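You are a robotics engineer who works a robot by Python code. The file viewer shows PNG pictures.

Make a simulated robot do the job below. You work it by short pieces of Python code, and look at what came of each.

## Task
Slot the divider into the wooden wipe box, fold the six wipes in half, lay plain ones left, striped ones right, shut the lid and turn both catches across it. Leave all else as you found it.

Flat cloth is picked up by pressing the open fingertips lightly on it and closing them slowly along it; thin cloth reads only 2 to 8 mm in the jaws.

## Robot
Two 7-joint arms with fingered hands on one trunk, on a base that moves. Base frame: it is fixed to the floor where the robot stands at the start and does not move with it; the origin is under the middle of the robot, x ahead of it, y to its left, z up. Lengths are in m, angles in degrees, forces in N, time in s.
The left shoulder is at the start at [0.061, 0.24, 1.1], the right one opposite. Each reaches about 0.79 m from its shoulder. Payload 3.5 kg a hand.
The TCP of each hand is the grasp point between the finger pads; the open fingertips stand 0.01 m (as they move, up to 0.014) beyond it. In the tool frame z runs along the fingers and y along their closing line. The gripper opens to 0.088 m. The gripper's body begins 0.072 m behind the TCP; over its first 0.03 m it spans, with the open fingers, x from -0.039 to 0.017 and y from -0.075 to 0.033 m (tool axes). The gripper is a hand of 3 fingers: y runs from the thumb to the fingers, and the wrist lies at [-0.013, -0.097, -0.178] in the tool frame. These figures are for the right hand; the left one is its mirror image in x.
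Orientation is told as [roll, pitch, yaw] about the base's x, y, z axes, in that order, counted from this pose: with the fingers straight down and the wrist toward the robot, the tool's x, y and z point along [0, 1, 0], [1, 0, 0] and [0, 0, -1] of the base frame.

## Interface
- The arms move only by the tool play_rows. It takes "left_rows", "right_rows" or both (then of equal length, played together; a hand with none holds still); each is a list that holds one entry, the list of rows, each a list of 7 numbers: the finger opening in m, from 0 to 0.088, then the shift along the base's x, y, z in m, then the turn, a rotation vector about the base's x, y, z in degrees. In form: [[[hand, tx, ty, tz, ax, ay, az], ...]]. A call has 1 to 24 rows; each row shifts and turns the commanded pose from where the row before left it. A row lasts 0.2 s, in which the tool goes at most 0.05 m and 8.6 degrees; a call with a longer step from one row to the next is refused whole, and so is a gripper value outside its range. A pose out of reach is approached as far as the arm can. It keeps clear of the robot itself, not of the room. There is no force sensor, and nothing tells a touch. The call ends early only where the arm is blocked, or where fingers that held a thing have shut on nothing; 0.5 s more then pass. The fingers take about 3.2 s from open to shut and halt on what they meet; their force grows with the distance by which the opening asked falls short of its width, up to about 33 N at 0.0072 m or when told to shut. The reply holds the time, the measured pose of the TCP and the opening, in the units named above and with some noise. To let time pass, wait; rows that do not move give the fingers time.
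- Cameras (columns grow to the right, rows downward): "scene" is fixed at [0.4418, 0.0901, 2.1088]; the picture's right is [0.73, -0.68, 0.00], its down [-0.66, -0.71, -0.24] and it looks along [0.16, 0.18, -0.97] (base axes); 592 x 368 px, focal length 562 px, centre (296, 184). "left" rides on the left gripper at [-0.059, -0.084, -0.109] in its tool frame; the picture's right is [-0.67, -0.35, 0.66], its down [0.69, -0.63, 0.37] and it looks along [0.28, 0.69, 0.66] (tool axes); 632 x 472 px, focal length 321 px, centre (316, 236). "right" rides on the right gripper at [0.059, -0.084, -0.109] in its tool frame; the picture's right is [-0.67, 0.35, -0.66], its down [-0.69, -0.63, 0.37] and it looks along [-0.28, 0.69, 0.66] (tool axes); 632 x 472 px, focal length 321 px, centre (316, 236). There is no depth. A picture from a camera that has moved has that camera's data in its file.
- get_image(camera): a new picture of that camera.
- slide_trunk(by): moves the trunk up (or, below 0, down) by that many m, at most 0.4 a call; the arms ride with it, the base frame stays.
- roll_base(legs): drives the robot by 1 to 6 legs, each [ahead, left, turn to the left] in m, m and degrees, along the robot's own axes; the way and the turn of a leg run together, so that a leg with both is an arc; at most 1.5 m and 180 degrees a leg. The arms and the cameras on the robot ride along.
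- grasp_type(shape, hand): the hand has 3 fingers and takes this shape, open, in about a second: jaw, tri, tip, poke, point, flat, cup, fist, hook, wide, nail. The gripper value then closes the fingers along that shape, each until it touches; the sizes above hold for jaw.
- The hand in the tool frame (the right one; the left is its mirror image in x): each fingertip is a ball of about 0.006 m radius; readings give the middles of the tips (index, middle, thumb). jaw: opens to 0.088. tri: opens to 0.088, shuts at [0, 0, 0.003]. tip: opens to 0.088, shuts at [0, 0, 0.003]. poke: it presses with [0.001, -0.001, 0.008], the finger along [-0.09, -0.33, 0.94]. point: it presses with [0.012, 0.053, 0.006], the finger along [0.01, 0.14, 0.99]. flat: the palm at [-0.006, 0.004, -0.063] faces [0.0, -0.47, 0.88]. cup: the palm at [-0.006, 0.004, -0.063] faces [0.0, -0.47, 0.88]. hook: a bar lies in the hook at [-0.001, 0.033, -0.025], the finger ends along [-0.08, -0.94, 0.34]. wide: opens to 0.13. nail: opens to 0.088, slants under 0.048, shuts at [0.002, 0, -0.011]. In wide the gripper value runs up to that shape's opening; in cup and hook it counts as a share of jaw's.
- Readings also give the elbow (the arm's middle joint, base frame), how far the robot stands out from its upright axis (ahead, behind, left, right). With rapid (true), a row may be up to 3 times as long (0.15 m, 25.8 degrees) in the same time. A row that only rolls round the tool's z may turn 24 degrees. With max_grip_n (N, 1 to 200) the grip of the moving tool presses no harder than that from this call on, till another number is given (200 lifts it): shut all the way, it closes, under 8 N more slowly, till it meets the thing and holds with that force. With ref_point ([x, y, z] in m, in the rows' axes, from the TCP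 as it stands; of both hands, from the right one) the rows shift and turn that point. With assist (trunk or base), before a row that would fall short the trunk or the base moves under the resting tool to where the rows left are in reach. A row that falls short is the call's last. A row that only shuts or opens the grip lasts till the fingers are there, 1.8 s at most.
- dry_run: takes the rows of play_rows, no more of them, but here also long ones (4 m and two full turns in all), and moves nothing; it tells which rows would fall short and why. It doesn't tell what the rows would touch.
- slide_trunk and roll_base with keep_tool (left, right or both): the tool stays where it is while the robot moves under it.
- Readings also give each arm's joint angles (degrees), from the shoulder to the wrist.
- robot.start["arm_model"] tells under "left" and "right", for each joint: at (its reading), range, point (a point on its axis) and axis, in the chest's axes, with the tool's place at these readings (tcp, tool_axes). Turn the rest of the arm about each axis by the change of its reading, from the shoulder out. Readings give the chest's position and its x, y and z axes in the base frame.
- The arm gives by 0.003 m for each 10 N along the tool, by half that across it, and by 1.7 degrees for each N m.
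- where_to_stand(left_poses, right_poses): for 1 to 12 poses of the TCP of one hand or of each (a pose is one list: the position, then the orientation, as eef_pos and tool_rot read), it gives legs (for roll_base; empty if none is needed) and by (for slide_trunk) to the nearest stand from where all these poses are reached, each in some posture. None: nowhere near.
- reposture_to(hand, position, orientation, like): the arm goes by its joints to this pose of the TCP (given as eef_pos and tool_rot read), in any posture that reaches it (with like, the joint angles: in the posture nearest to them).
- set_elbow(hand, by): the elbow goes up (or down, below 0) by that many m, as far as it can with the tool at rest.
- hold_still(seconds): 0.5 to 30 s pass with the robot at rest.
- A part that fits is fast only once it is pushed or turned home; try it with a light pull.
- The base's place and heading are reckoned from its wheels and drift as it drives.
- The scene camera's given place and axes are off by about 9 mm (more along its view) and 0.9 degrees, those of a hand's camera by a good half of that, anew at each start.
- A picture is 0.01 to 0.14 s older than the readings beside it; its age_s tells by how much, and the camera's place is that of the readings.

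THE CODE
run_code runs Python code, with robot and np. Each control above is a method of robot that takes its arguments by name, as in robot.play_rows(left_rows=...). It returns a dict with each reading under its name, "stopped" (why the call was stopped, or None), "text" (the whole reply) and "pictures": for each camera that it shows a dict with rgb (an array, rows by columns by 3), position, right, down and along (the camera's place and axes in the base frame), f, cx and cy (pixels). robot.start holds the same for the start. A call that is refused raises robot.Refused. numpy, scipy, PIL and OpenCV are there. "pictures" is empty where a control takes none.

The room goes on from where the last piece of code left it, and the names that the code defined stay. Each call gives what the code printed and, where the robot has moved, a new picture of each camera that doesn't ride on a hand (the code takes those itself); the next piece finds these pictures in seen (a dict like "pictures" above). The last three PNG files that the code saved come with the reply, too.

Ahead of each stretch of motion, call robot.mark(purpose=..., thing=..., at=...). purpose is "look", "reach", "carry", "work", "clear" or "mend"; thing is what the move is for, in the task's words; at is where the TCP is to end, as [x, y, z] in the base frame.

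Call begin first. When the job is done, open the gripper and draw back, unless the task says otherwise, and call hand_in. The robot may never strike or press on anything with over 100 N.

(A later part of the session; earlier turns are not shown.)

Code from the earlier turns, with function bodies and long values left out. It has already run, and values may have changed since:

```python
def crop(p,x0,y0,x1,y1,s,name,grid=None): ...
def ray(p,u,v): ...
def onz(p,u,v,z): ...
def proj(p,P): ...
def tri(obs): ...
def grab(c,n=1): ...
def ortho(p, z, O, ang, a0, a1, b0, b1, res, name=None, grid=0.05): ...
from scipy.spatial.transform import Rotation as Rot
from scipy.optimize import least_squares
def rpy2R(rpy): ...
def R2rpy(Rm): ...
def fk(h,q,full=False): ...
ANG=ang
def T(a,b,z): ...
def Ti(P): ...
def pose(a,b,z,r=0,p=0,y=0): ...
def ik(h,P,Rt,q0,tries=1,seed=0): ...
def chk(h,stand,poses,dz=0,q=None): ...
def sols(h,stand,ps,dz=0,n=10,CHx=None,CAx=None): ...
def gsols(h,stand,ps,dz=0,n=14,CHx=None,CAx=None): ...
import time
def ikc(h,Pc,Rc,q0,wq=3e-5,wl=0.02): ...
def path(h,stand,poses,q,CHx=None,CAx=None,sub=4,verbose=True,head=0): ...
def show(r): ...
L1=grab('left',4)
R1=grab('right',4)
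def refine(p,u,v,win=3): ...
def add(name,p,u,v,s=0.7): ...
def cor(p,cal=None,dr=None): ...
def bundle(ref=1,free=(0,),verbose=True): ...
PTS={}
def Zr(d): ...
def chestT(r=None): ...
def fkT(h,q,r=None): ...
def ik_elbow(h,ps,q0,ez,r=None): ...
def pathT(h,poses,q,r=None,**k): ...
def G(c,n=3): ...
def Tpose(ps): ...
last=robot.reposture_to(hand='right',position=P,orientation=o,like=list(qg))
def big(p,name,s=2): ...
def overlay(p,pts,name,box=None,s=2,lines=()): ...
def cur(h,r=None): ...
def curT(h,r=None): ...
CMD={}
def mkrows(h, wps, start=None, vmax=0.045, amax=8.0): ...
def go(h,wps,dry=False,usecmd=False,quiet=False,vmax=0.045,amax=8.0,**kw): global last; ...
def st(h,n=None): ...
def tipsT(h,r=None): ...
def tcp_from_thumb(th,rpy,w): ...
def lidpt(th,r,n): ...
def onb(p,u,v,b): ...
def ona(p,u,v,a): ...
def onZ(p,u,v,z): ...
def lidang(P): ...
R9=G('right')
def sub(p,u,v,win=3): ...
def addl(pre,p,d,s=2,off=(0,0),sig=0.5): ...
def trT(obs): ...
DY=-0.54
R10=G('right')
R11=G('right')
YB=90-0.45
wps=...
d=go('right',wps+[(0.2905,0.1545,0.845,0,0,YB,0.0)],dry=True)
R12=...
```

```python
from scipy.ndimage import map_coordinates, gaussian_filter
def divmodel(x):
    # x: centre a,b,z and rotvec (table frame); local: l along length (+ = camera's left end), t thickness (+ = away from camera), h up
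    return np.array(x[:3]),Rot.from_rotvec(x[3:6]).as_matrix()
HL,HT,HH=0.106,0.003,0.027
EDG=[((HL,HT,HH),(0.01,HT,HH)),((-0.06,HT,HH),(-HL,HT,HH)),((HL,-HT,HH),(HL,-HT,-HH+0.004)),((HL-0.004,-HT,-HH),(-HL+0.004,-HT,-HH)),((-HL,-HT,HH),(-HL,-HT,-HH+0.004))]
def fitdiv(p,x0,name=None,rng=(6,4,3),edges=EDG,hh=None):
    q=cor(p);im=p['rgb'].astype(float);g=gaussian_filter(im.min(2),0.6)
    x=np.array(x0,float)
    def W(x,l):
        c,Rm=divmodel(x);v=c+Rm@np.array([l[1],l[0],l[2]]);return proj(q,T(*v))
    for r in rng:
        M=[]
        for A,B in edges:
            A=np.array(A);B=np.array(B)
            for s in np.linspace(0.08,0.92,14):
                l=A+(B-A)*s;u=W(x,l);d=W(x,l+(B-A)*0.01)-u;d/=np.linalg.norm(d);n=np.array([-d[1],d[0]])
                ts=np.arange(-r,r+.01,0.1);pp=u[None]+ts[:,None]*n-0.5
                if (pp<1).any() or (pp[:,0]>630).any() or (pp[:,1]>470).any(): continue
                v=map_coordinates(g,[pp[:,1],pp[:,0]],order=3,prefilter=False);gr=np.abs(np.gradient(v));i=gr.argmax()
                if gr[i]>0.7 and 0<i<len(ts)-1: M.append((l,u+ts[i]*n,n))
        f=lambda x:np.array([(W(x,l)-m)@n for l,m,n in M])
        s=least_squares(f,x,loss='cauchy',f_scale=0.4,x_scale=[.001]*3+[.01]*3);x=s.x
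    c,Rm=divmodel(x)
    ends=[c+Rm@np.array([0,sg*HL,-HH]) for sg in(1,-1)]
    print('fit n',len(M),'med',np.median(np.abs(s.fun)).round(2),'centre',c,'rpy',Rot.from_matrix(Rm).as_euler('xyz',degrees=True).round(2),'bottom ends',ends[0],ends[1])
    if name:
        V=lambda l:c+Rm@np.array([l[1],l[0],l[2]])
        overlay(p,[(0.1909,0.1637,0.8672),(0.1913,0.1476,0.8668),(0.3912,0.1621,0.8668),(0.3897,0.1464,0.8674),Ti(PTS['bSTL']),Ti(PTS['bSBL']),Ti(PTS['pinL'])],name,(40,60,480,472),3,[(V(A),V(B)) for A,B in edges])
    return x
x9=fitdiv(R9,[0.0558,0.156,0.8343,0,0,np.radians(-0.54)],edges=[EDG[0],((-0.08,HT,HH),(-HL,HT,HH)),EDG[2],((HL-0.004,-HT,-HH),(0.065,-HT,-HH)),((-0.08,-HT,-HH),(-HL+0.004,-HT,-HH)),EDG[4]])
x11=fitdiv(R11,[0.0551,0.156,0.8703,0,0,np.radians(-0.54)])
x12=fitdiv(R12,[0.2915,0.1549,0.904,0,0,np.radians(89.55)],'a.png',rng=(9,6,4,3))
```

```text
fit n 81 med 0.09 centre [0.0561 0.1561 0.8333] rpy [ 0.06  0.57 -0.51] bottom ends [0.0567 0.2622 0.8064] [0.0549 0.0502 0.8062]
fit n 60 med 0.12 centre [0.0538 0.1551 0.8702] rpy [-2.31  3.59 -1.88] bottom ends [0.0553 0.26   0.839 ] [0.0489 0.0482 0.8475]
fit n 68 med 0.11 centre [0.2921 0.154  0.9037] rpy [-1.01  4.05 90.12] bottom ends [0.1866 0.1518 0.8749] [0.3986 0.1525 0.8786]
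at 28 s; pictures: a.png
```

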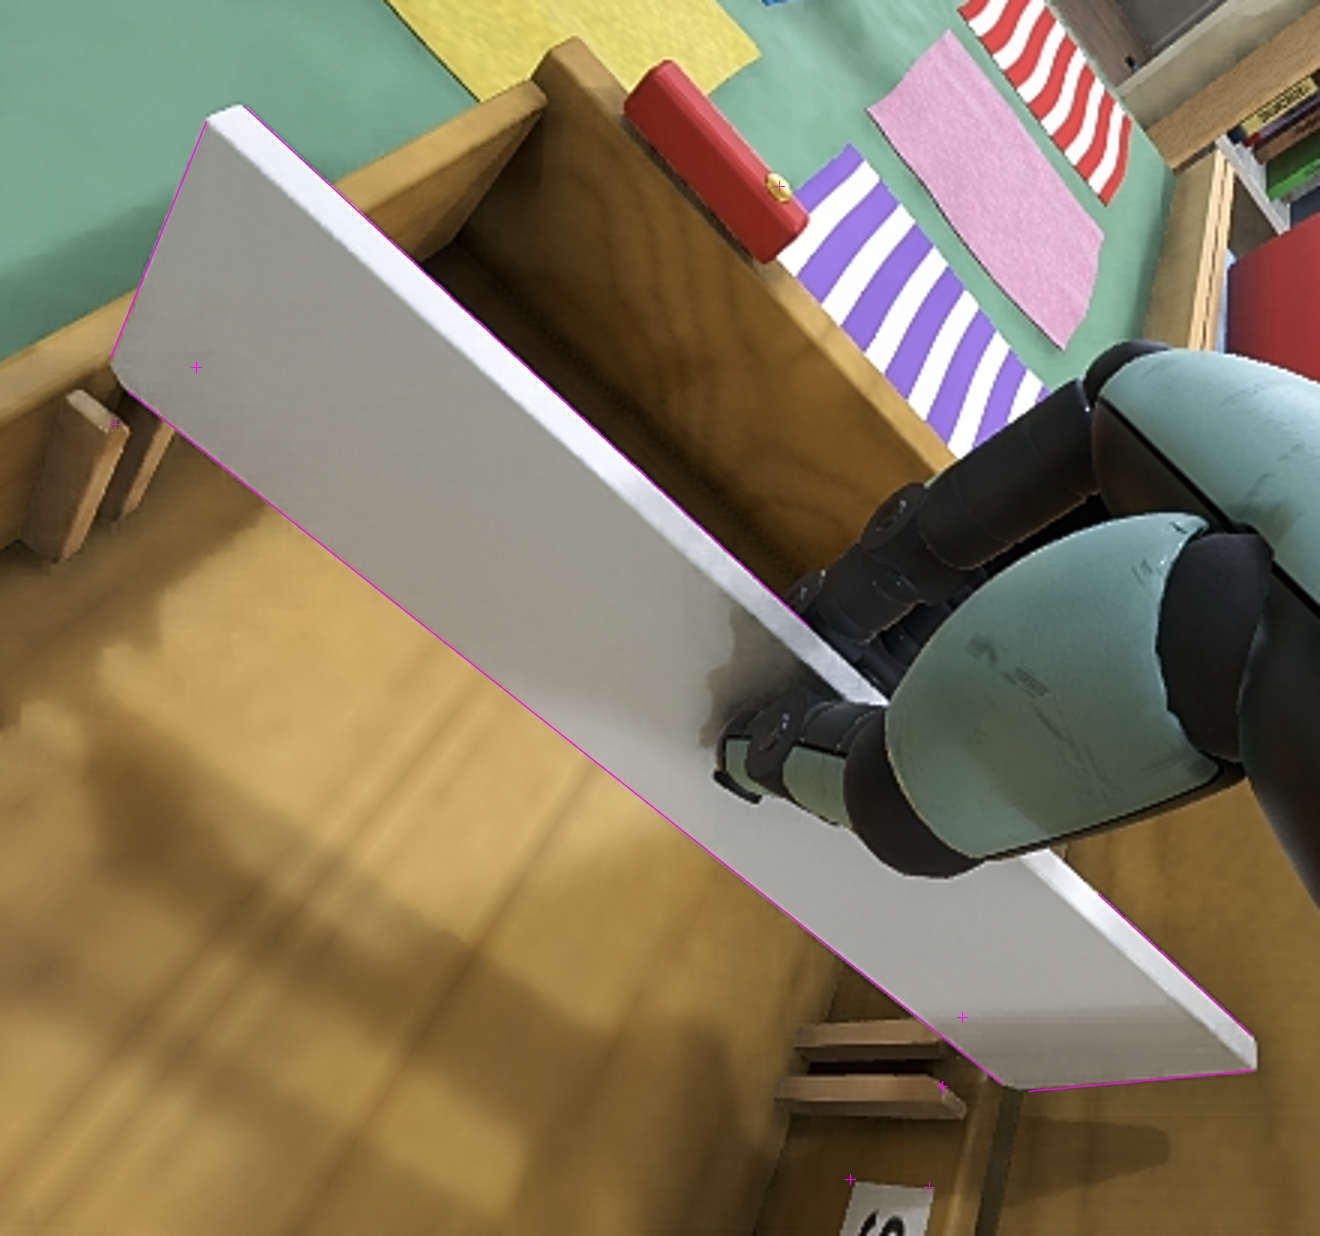

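```python
def camtool(p):
    # tool pose (table frame) belonging to a hand picture
    h=p['cam'];ref=R1 if h=='right' else L1;rr=REF1
    M=lambda q:(lambda U:U[0]@U[2])(np.linalg.svd(np.array([q['right'],q['down'],q['along']]).T))
    P0,Rt0=cur(h,rr);Mc=Rt0.T@M(ref);pc=Rt0.T@(ref['position']-P0)
    Rt=M(p)@Mc.T;P=p['position']-Rt@pc
    return Ti(P),Zr(-ANG)@Rt
REF1={'right_eef_pos':[0.5949,0.2767,1.0298],'right_tool_rot':[-0.1,0.1,22.5],'left_eef_pos':[0.4591,0.6196,1.0326],'left_tool_rot':[-0.2,0.1,22.4]}
Pn,Rn=camtool(R12);print(Pn,R2rpy(Rn),curT('right'))
def tool_for_div(x,Pn,Rn,cz,ca=0.2903,cb=0.1545):
    c,Rm=divmodel(x);Rg=Zr(YB);D=Rg@Rm.T
    P=np.array([ca,cb,cz])+D@(Pn-c);return P,D@Rn
Pa,Ra=tool_for_div(x12,Pn,Rn,0.9015);Pb,Rb=tool_for_div(x12,Pn,Rn,0.8855)
print(Pa,R2rpy(Ra),Pb)
CMD['right']=(T(*Pn),Zr(ANG)@Rn)
go('right',[(*Pa,*R2rpy(Ra),0.0,2)],usecmd=True)
time.sleep(0.5)
R13=G('right');x13=fitdiv(R13,[0.2903,0.1545,0.9015,0,0,np.radians(YB)],'a.png',rng=(9,6,4,3));print(camtool(R13)[0],R2rpy(camtool(R13)[1]))
```

```text
[0.2916 0.1553 0.9159] [ 0.2213 -0.1879 89.5531] [ 0.2915  0.1549  0.9158  0.2    -0.1    89.559 ]
[0.29   0.1549 0.9138] [ 1.2722 -4.2314 88.9096] [0.29   0.1549 0.8978]
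right rows 2 t 29.1 stop None pose [ 0.2897  0.1537  0.9141  1.2    -4.     88.959 ] w 0.0 q [65.5, 24.5, -37.8, 50.0, 115.8, -89.8, -38.8] elbow [ 0.037 -0.068  1.088] chest z 1.1981
fit n 64 med 0.1 centre [0.2901 0.1537 0.902 ] rpy [ 0.01 -0.03 89.71] bottom ends [0.1841 0.1542 0.875 ] [0.3961 0.1532 0.875 ]
[0.2896 0.1541 0.9142] [ 1.2267 -4.1594 89.0043]
at 29 s; pictures: scene, a.png
```

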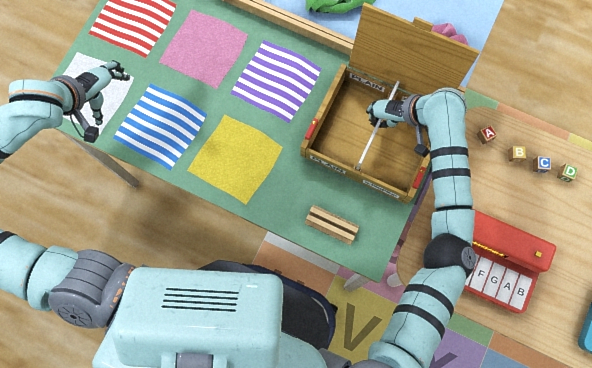

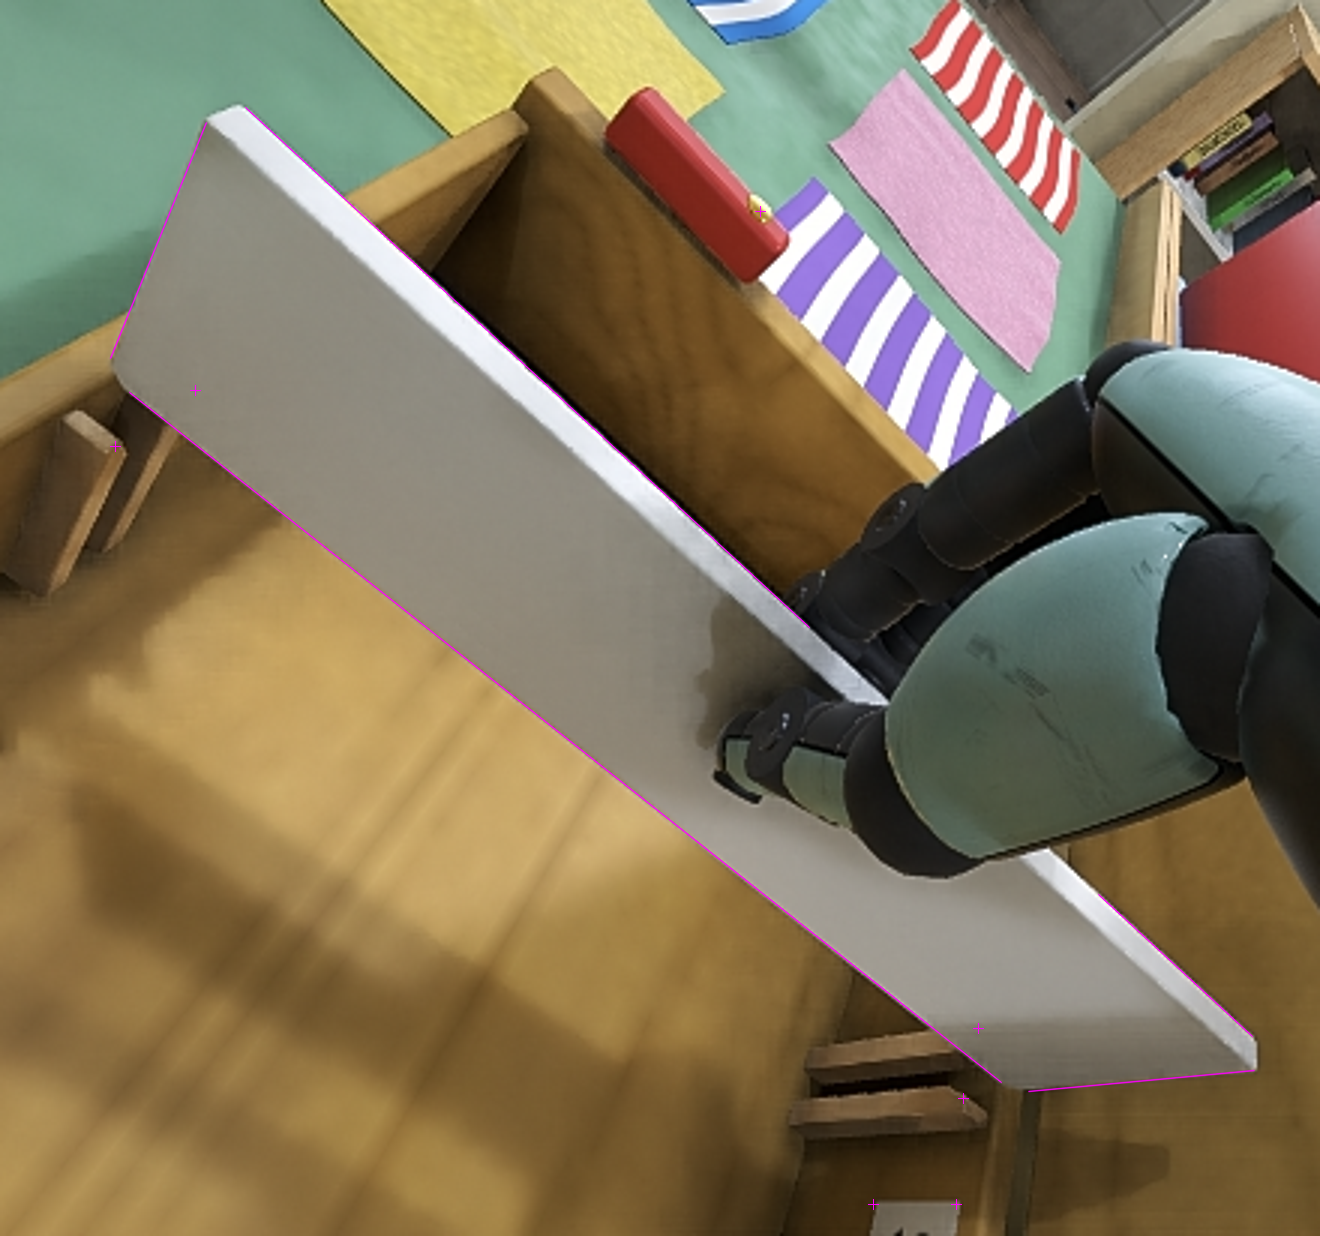

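```python
robot.mark(purpose='work',thing='slot the divider into the box',at=list(T(0.29,0.155,0.849)))
oa=R2rpy(Ra)
go('right',[(Pa[0]+0.0002,Pa[1]+0.0007,Pa[2]-0.006,*oa,0.0,1),(Pa[0]+0.0002,Pa[1]+0.0007,Pa[2]-0.022,*oa,0.0,3)],usecmd=True)
time.sleep(0.4)
E2=[EDG[0],EDG[1],((HL,-HT,HH),(HL,-HT,-0.005)),((HL-0.03,-HT,-HH),(-HL+0.02,-HT,-HH)),((-HL,-HT,HH),(-HL,-HT,-0.005))]
R14=G('right');x14=fitdiv(R14,[0.2903,0.1545,0.88,0,0,np.radians(YB)],'a.png',rng=(9,6,4,3),edges=E2);print(camtool(R14)[0],R2rpy(camtool(R14)[1]))
```

```text
right rows 4 t 30.2 stop None pose [ 0.2891  0.1547  0.8922  1.4    -4.     88.959 ] w 0.0 q [64.6, 22.7, -37.6, 46.7, 114.5, -88.3, -42.3] elbow [ 0.035 -0.06   1.08 ] chest z 1.1981
fit n 35 med 0.19 centre [0.2932 0.1485 0.8866] rpy [10.06  0.14 94.09] bottom ends [0.1844 0.1407 0.8785] [0.3927 0.1555 0.8415]
[0.289  0.1551 0.8923] [ 1.3971 -4.1116 88.9928]
at 30 s; pictures: scene, a.png
```

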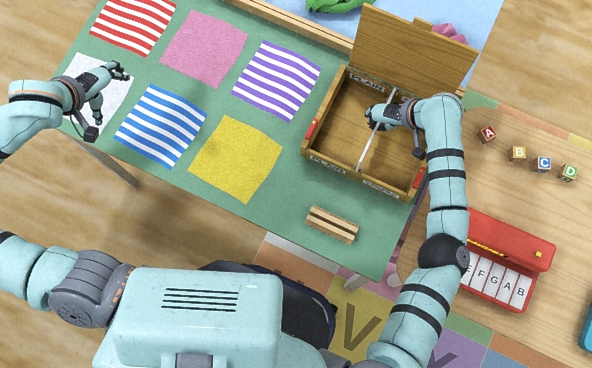

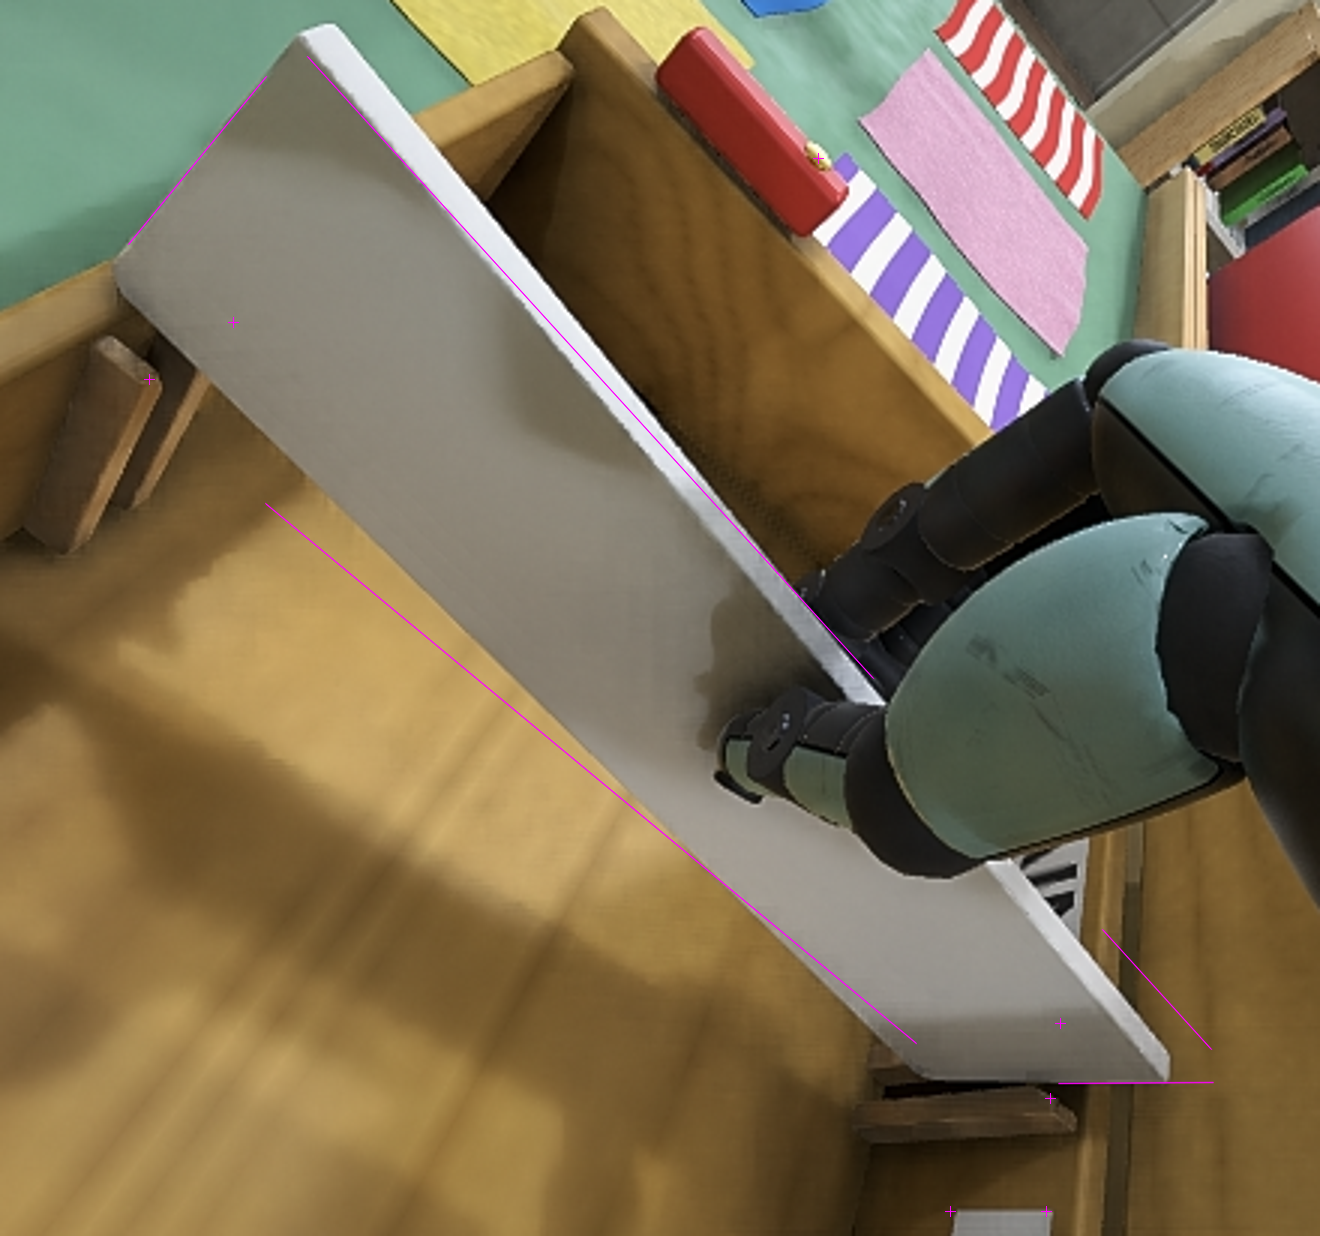

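```python
def pnp(p,pairs,x0):
    q=cor(p)
    def f(x):
        c,Rm=divmodel(x)
        return np.concatenate([proj(q,T(*(c+Rm@np.array([l[1],l[0],l[2]]))))-uv for l,uv in pairs])
    s=least_squares(f,x0,x_scale=[.001]*3+[.01]*3);print('pnp',np.abs(s.fun).max());return s.x
cv=lambda X,Y:np.array([40+X/3,60+Y/3])
x0=pnp(R14,[((HL,HT,HH),cv(335,22)),((HL,-HT,HH),cv(299,33)),((HL,-HT,-HH),cv(108,275)),((-HL,-HT,HH),cv(1170,1082)),((-HL,HT,HH),cv(1170,1057)),((-HL,-HT,-HH),cv(920,1080))],[0.29,0.1545,0.88,0,0,np.radians(YB)])
x14=fitdiv(R14,x0,'a.png',rng=(4,3,2))
crop(R14,55,125,125,195,12,'b.png',10)
crop(R14,310,380,440,450,8,'c.png',10)
```

```text
pnp 2.4522650344712247
fit n 65 med 0.11 centre [0.2882 0.1544 0.8806] rpy [10.38  0.35 89.89] bottom ends [0.1791 0.1546 0.8732] [0.3876 0.1539 0.835 ]
at 30 s; pictures: a.png, b.png, c.png
```

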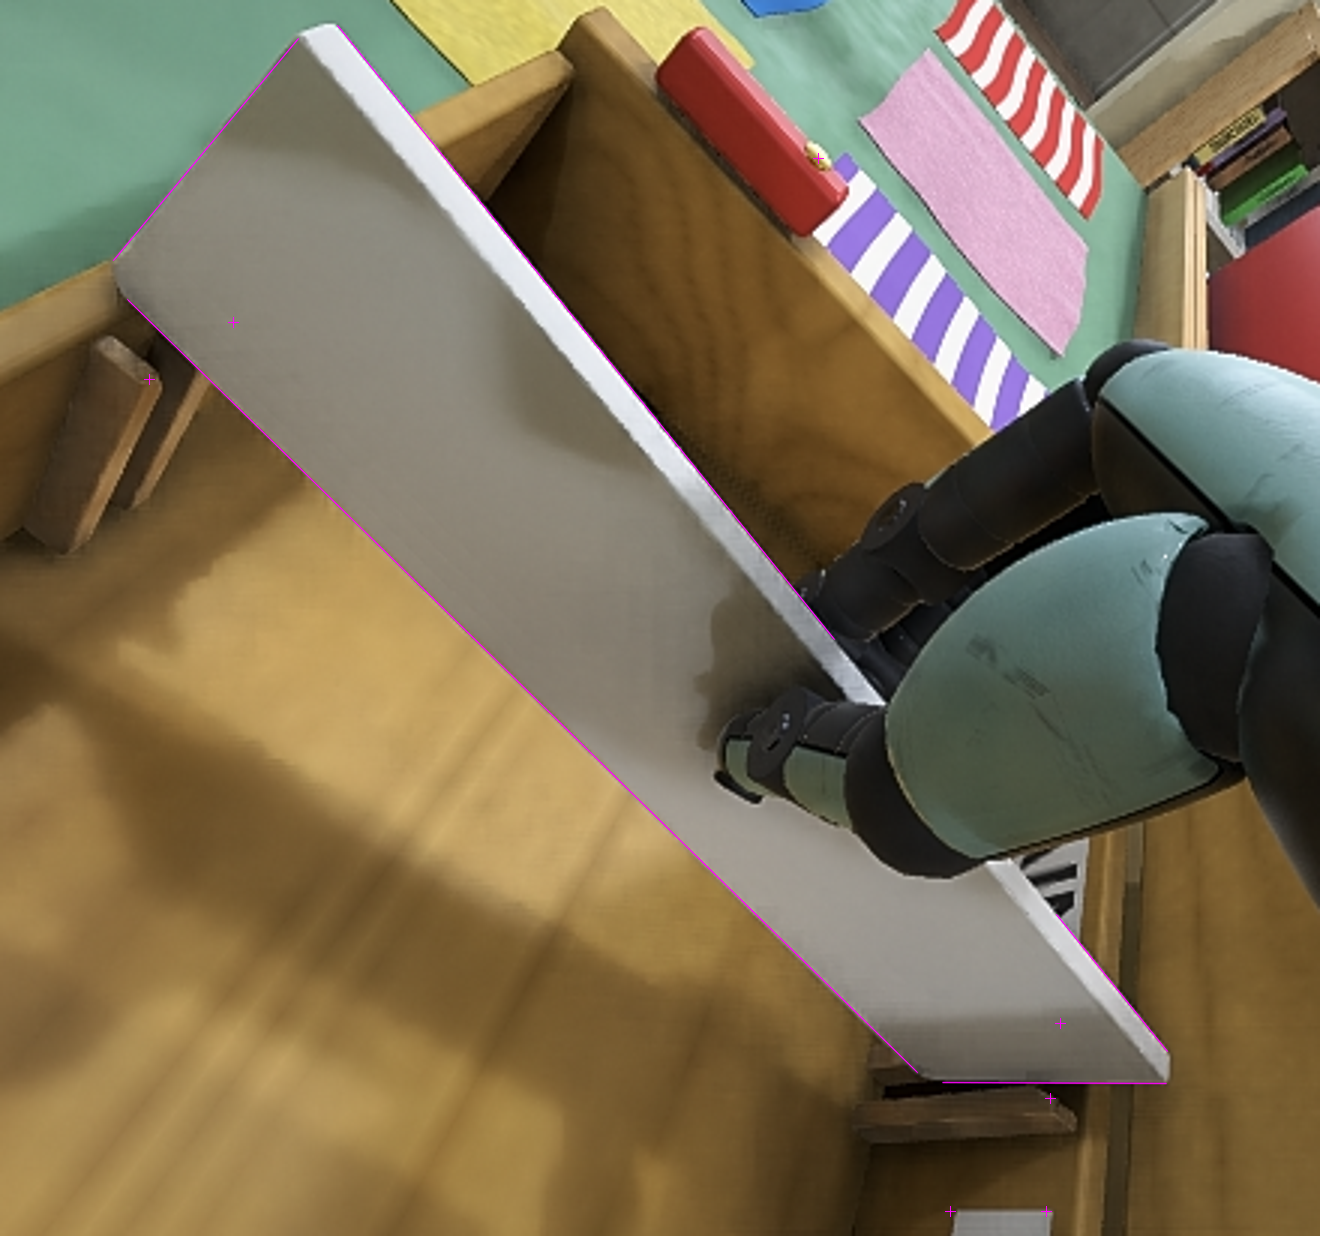

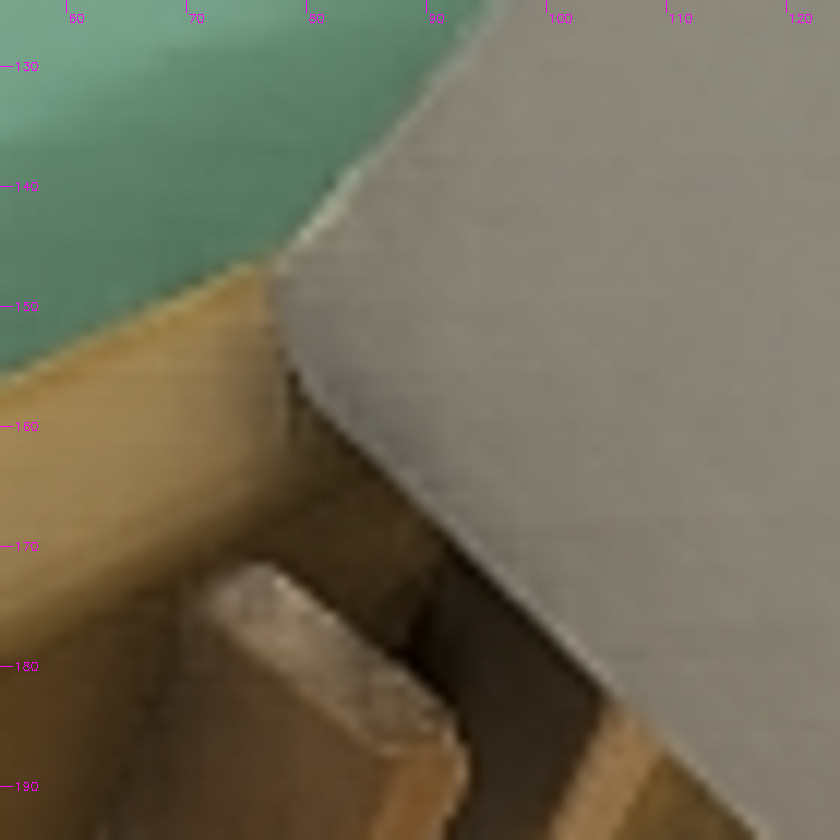

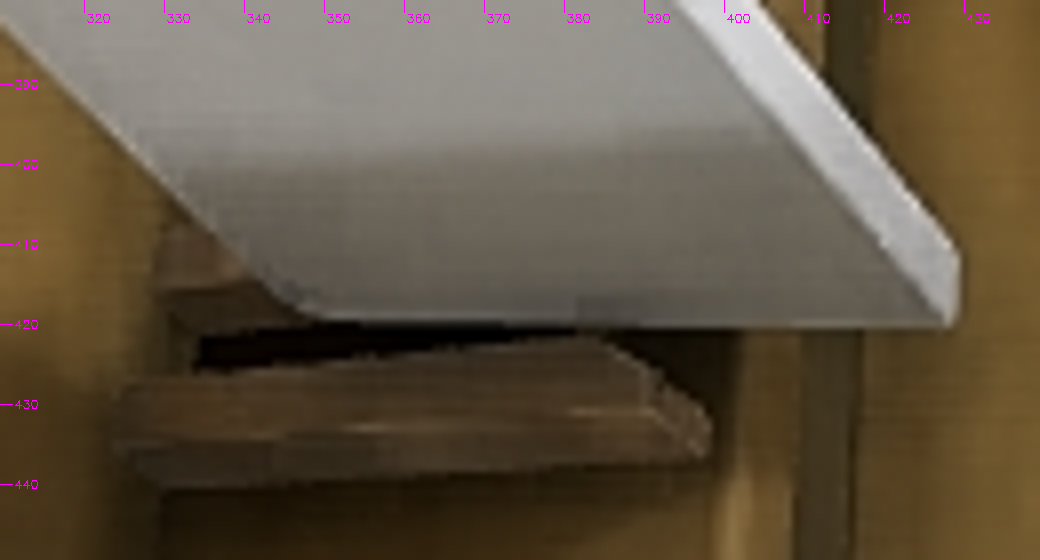

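```python
def div_target(tilt,fa,fz,cb=0.1545):
    Rg=Zr(YB)@Rot.from_euler('x',tilt,degrees=True).as_matrix()
    fb=Rg@np.array([0,HL,-HH]);c=np.array([fa-fb[0],cb,fz-fb[2]]);return c,Rg
def tool_div(x,Pn,Rn,tg):
    c,Rm=divmodel(x);D=tg[1]@Rm.T
    return (*(tg[0]+D@(Pn-c)),*R2rpy(D@Rn))
Pn,Rn=camtool(R14)
w1=tool_div(x14,Pn,Rn,div_target(6,0.1825,0.8745));w2=tool_div(x14,Pn,Rn,div_target(2.5,0.1853,0.8742))
print(np.round(w1,4),np.round(w2,4))
robot.mark(purpose='mend',thing='divider',at=list(T(*w2[:3])))
CMD['right']=(T(*Pn),Zr(ANG)@Rn)
go('right',[(*w1,0.0,2),(*w2,0.0,2)],usecmd=True)
time.sleep(0.5)
R15=G('right');Pn,Rn=camtool(R15)
def xfrom(tg): return np.r_[tg[0],Rot.from_matrix(tg[1]).as_rotvec()]
x15=fitdiv(R15,xfrom(div_target(2.5,0.1853,0.8742)),'a.png',rng=(8,5,3));print(Pn,R2rpy(Rn))
```

```text
[ 0.2907  0.1552  0.902  -2.9865 -4.5175 88.9923] [ 0.2916  0.1552  0.9083 -6.4974 -4.5431 89.2697]
right rows 4 t 31.5 stop None pose [ 0.2925  0.1541  0.9072 -6.6    -4.6    89.059 ] w 0.0 q [60.7, 26.8, -37.3, 59.7, 108.2, -81.7, -41.1] elbow [ 0.024 -0.087  1.069] chest z 1.1981
fit n 59 med 0.14 centre [0.2903 0.1538 0.8915] rpy [-7.8  -4.75 88.86] bottom ends [0.1891 0.1592 0.8505] [0.399  0.1526 0.8792]
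[0.2924 0.1546 0.9074] [-6.6058 -4.6803 89.0759]
at 31 s; pictures: scene, a.png
```

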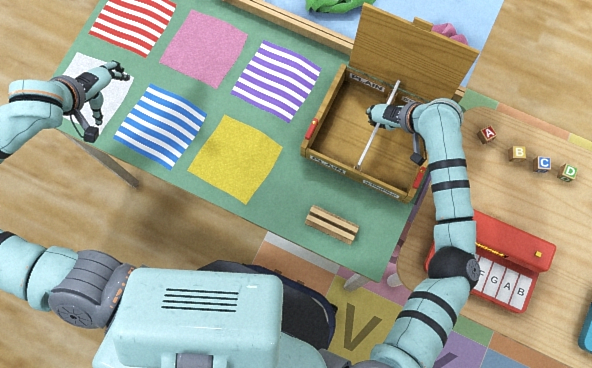

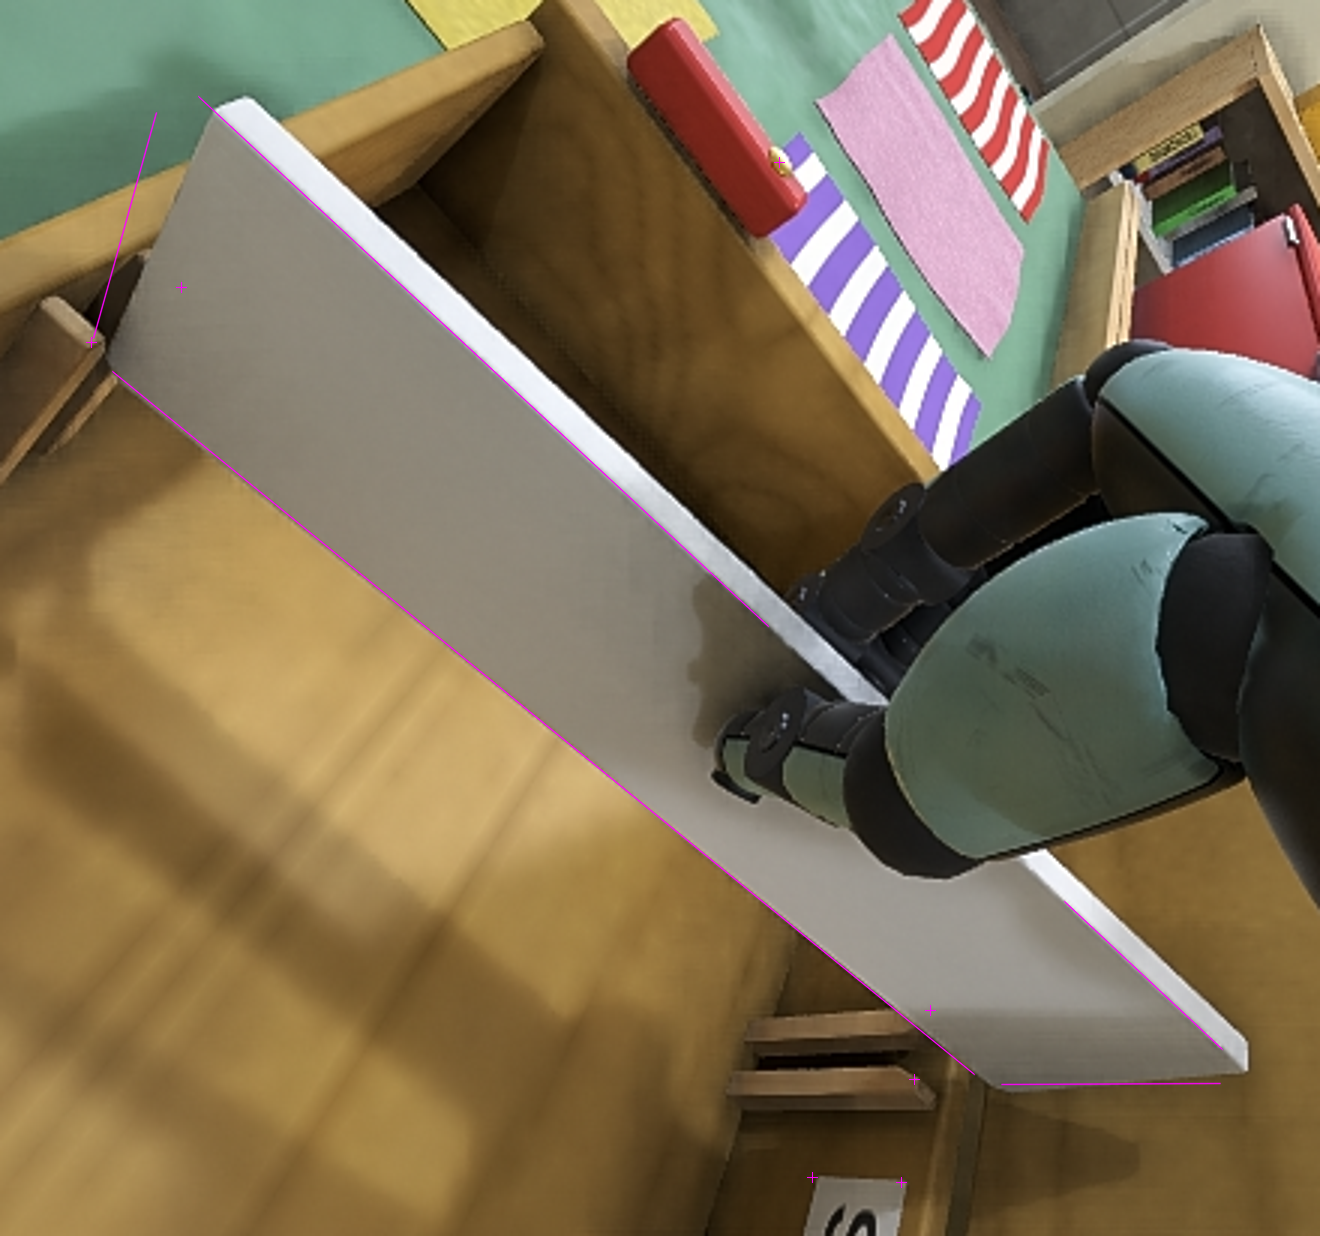

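```python
P13,R13t=camtool(R13);c,Rm=divmodel(x13);DIVH=(R13t.T@(c-P13),R13t.T@Rm)
def div_from_tool(Pn,Rn): return (Pn+Rn@DIVH[0],Rn@DIVH[1])
x15=fitdiv(R15,xfrom(div_from_tool(Pn,Rn)),'a.png',rng=(5,3,2))
crop(R15,45,125,115,205,12,'b.png',10)
```

```text
fit n 66 med 0.12 centre [0.2945 0.154  0.8952] rpy [-6.83  0.61 89.06] bottom ends [0.1925 0.1553 0.8558] [0.403  0.1521 0.881 ]
at 31 s; pictures: a.png, b.png
```

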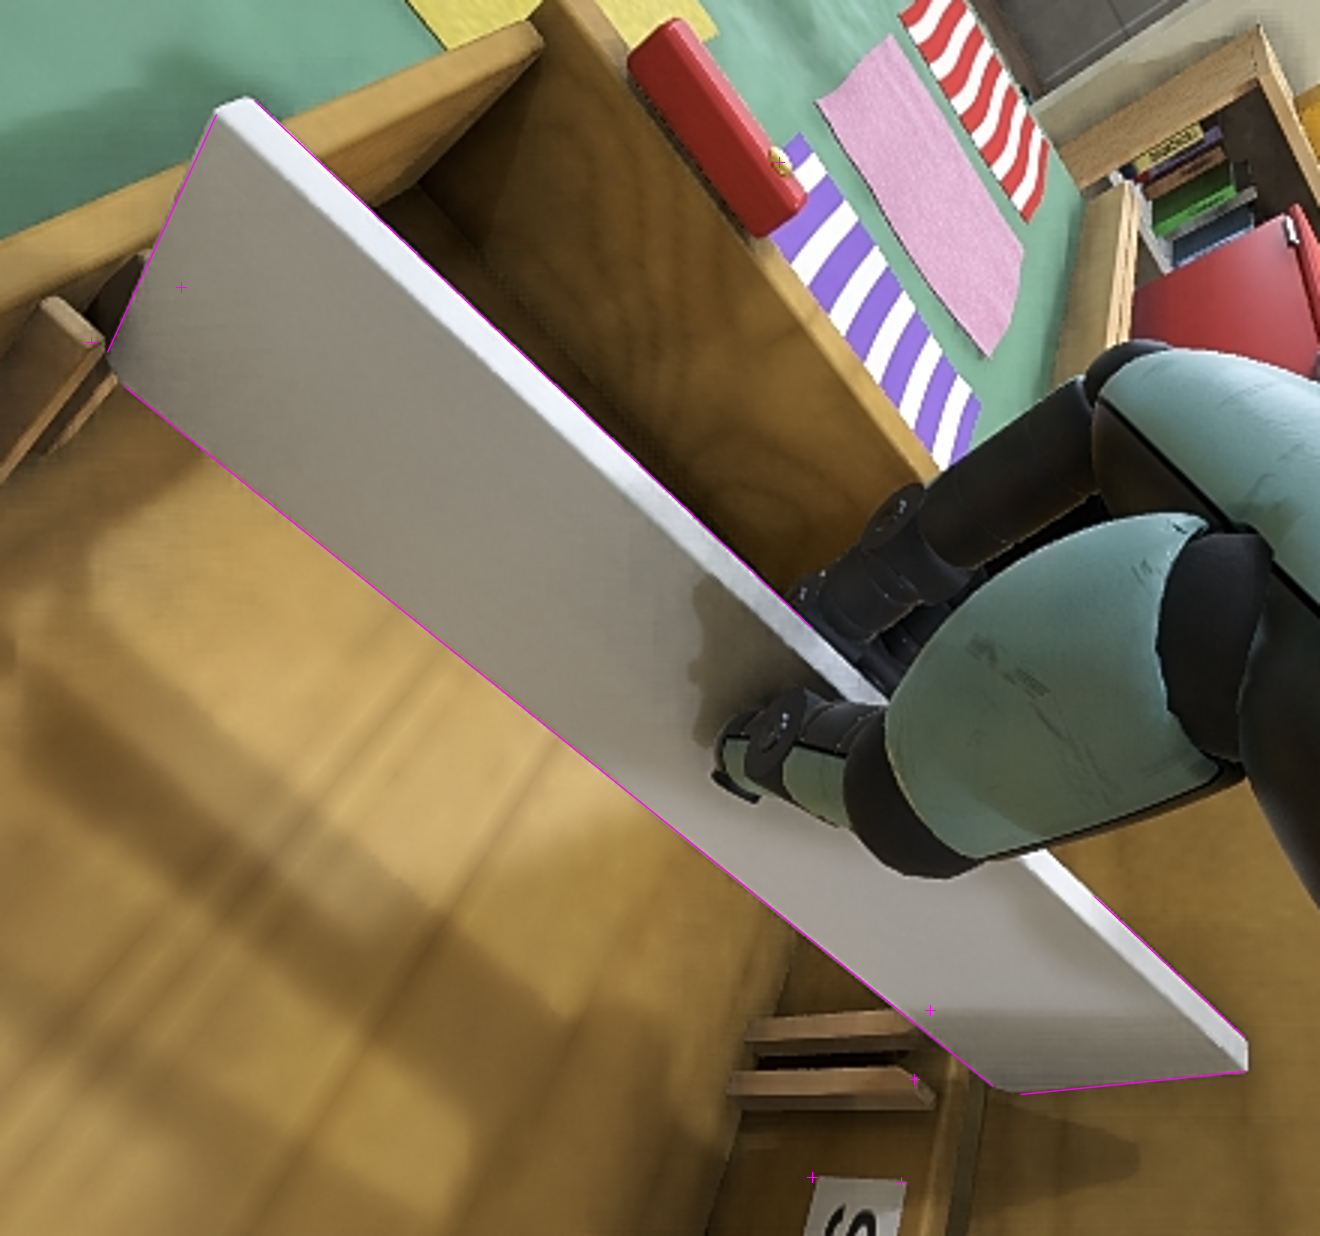

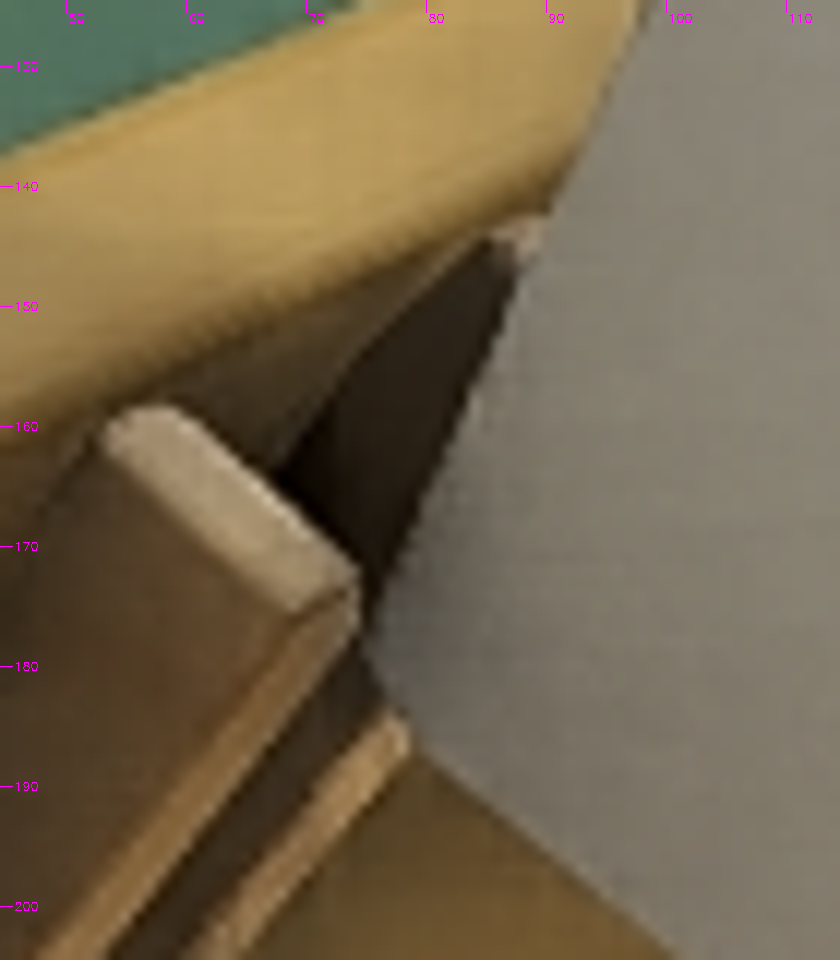

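```python
w1=tool_div(x15,Pn,Rn,div_target(-3.3,0.1842,0.8622));w2=tool_div(x15,Pn,Rn,div_target(0,0.1842,0.8605));w3=tool_div(x15,Pn,Rn,div_target(0,0.1846,0.853))
print(np.round(w1,4),np.round(w2,4))
CMD['right']=(T(*Pn),Zr(ANG)@Rn)
go('right',[(*w1,0.0,3)],usecmd=True)
time.sleep(0.4)
R16=G('right');Pn2,Rn2=camtool(R16)
x16=fitdiv(R16,xfrom(div_from_tool(Pn2,Rn2)),'a.png',rng=(5,3,2),edges=[EDG[0],EDG[1],((HL,-HT,HH),(HL,-HT,-0.012)),((HL-0.02,-HT,-HH),(-HL+0.004,-HT,-HH)),EDG[4]])
c,Rm=divmodel(x16);bb=c+Rm@np.array([0,-HL,-HH])
if bb[0]<0.3968:
    go('right',[(*w2,0.0,3),(*w3,0.0,1)],usecmd=True)
    time.sleep(0.4)
    R17=G('right');Pn2,Rn2=camtool(R17)
    x17=fitdiv(R17,xfrom(div_from_tool(Pn2,Rn2)),'b.png',rng=(5,3,2),edges=E2)
```

```text
[ 0.287   0.1549  0.9075 -3.0577 -5.2761 89.2349] [ 0.2895  0.1549  0.8998  0.2561 -5.2492 88.9309]
right rows 3 t 32.5 stop None pose [ 0.2874  0.1554  0.9074 -3.1    -5.1    89.459 ] w 0.0 q [61.8, 26.1, -37.2, 56.8, 111.8, -84.9, -40.5] elbow [ 0.027 -0.082  1.073] chest z 1.1981
fit n 64 med 0.1 centre [0.2887 0.1553 0.8954] rpy [-4.7   0.29 89.83] bottom ends [0.1852 0.1554 0.8598] [0.3965 0.1549 0.8772]
right rows 4 t 33.7 stop None pose [ 0.29    0.1554  0.8925  0.2    -5.1    89.259 ] w 0.0 q [63.8, 23.0, -37.0, 48.0, 114.1, -87.2, -43.4] elbow [ 0.032 -0.063  1.077] chest z 1.1981
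fit n 67 med 0.11 centre [0.2892 0.156  0.8795] rpy [-1.46  1.38 88.59] bottom ends [0.1839 0.1579 0.8499] [0.3958 0.1528 0.8553]
at 34 s; pictures: scene, a.png, b.png
```

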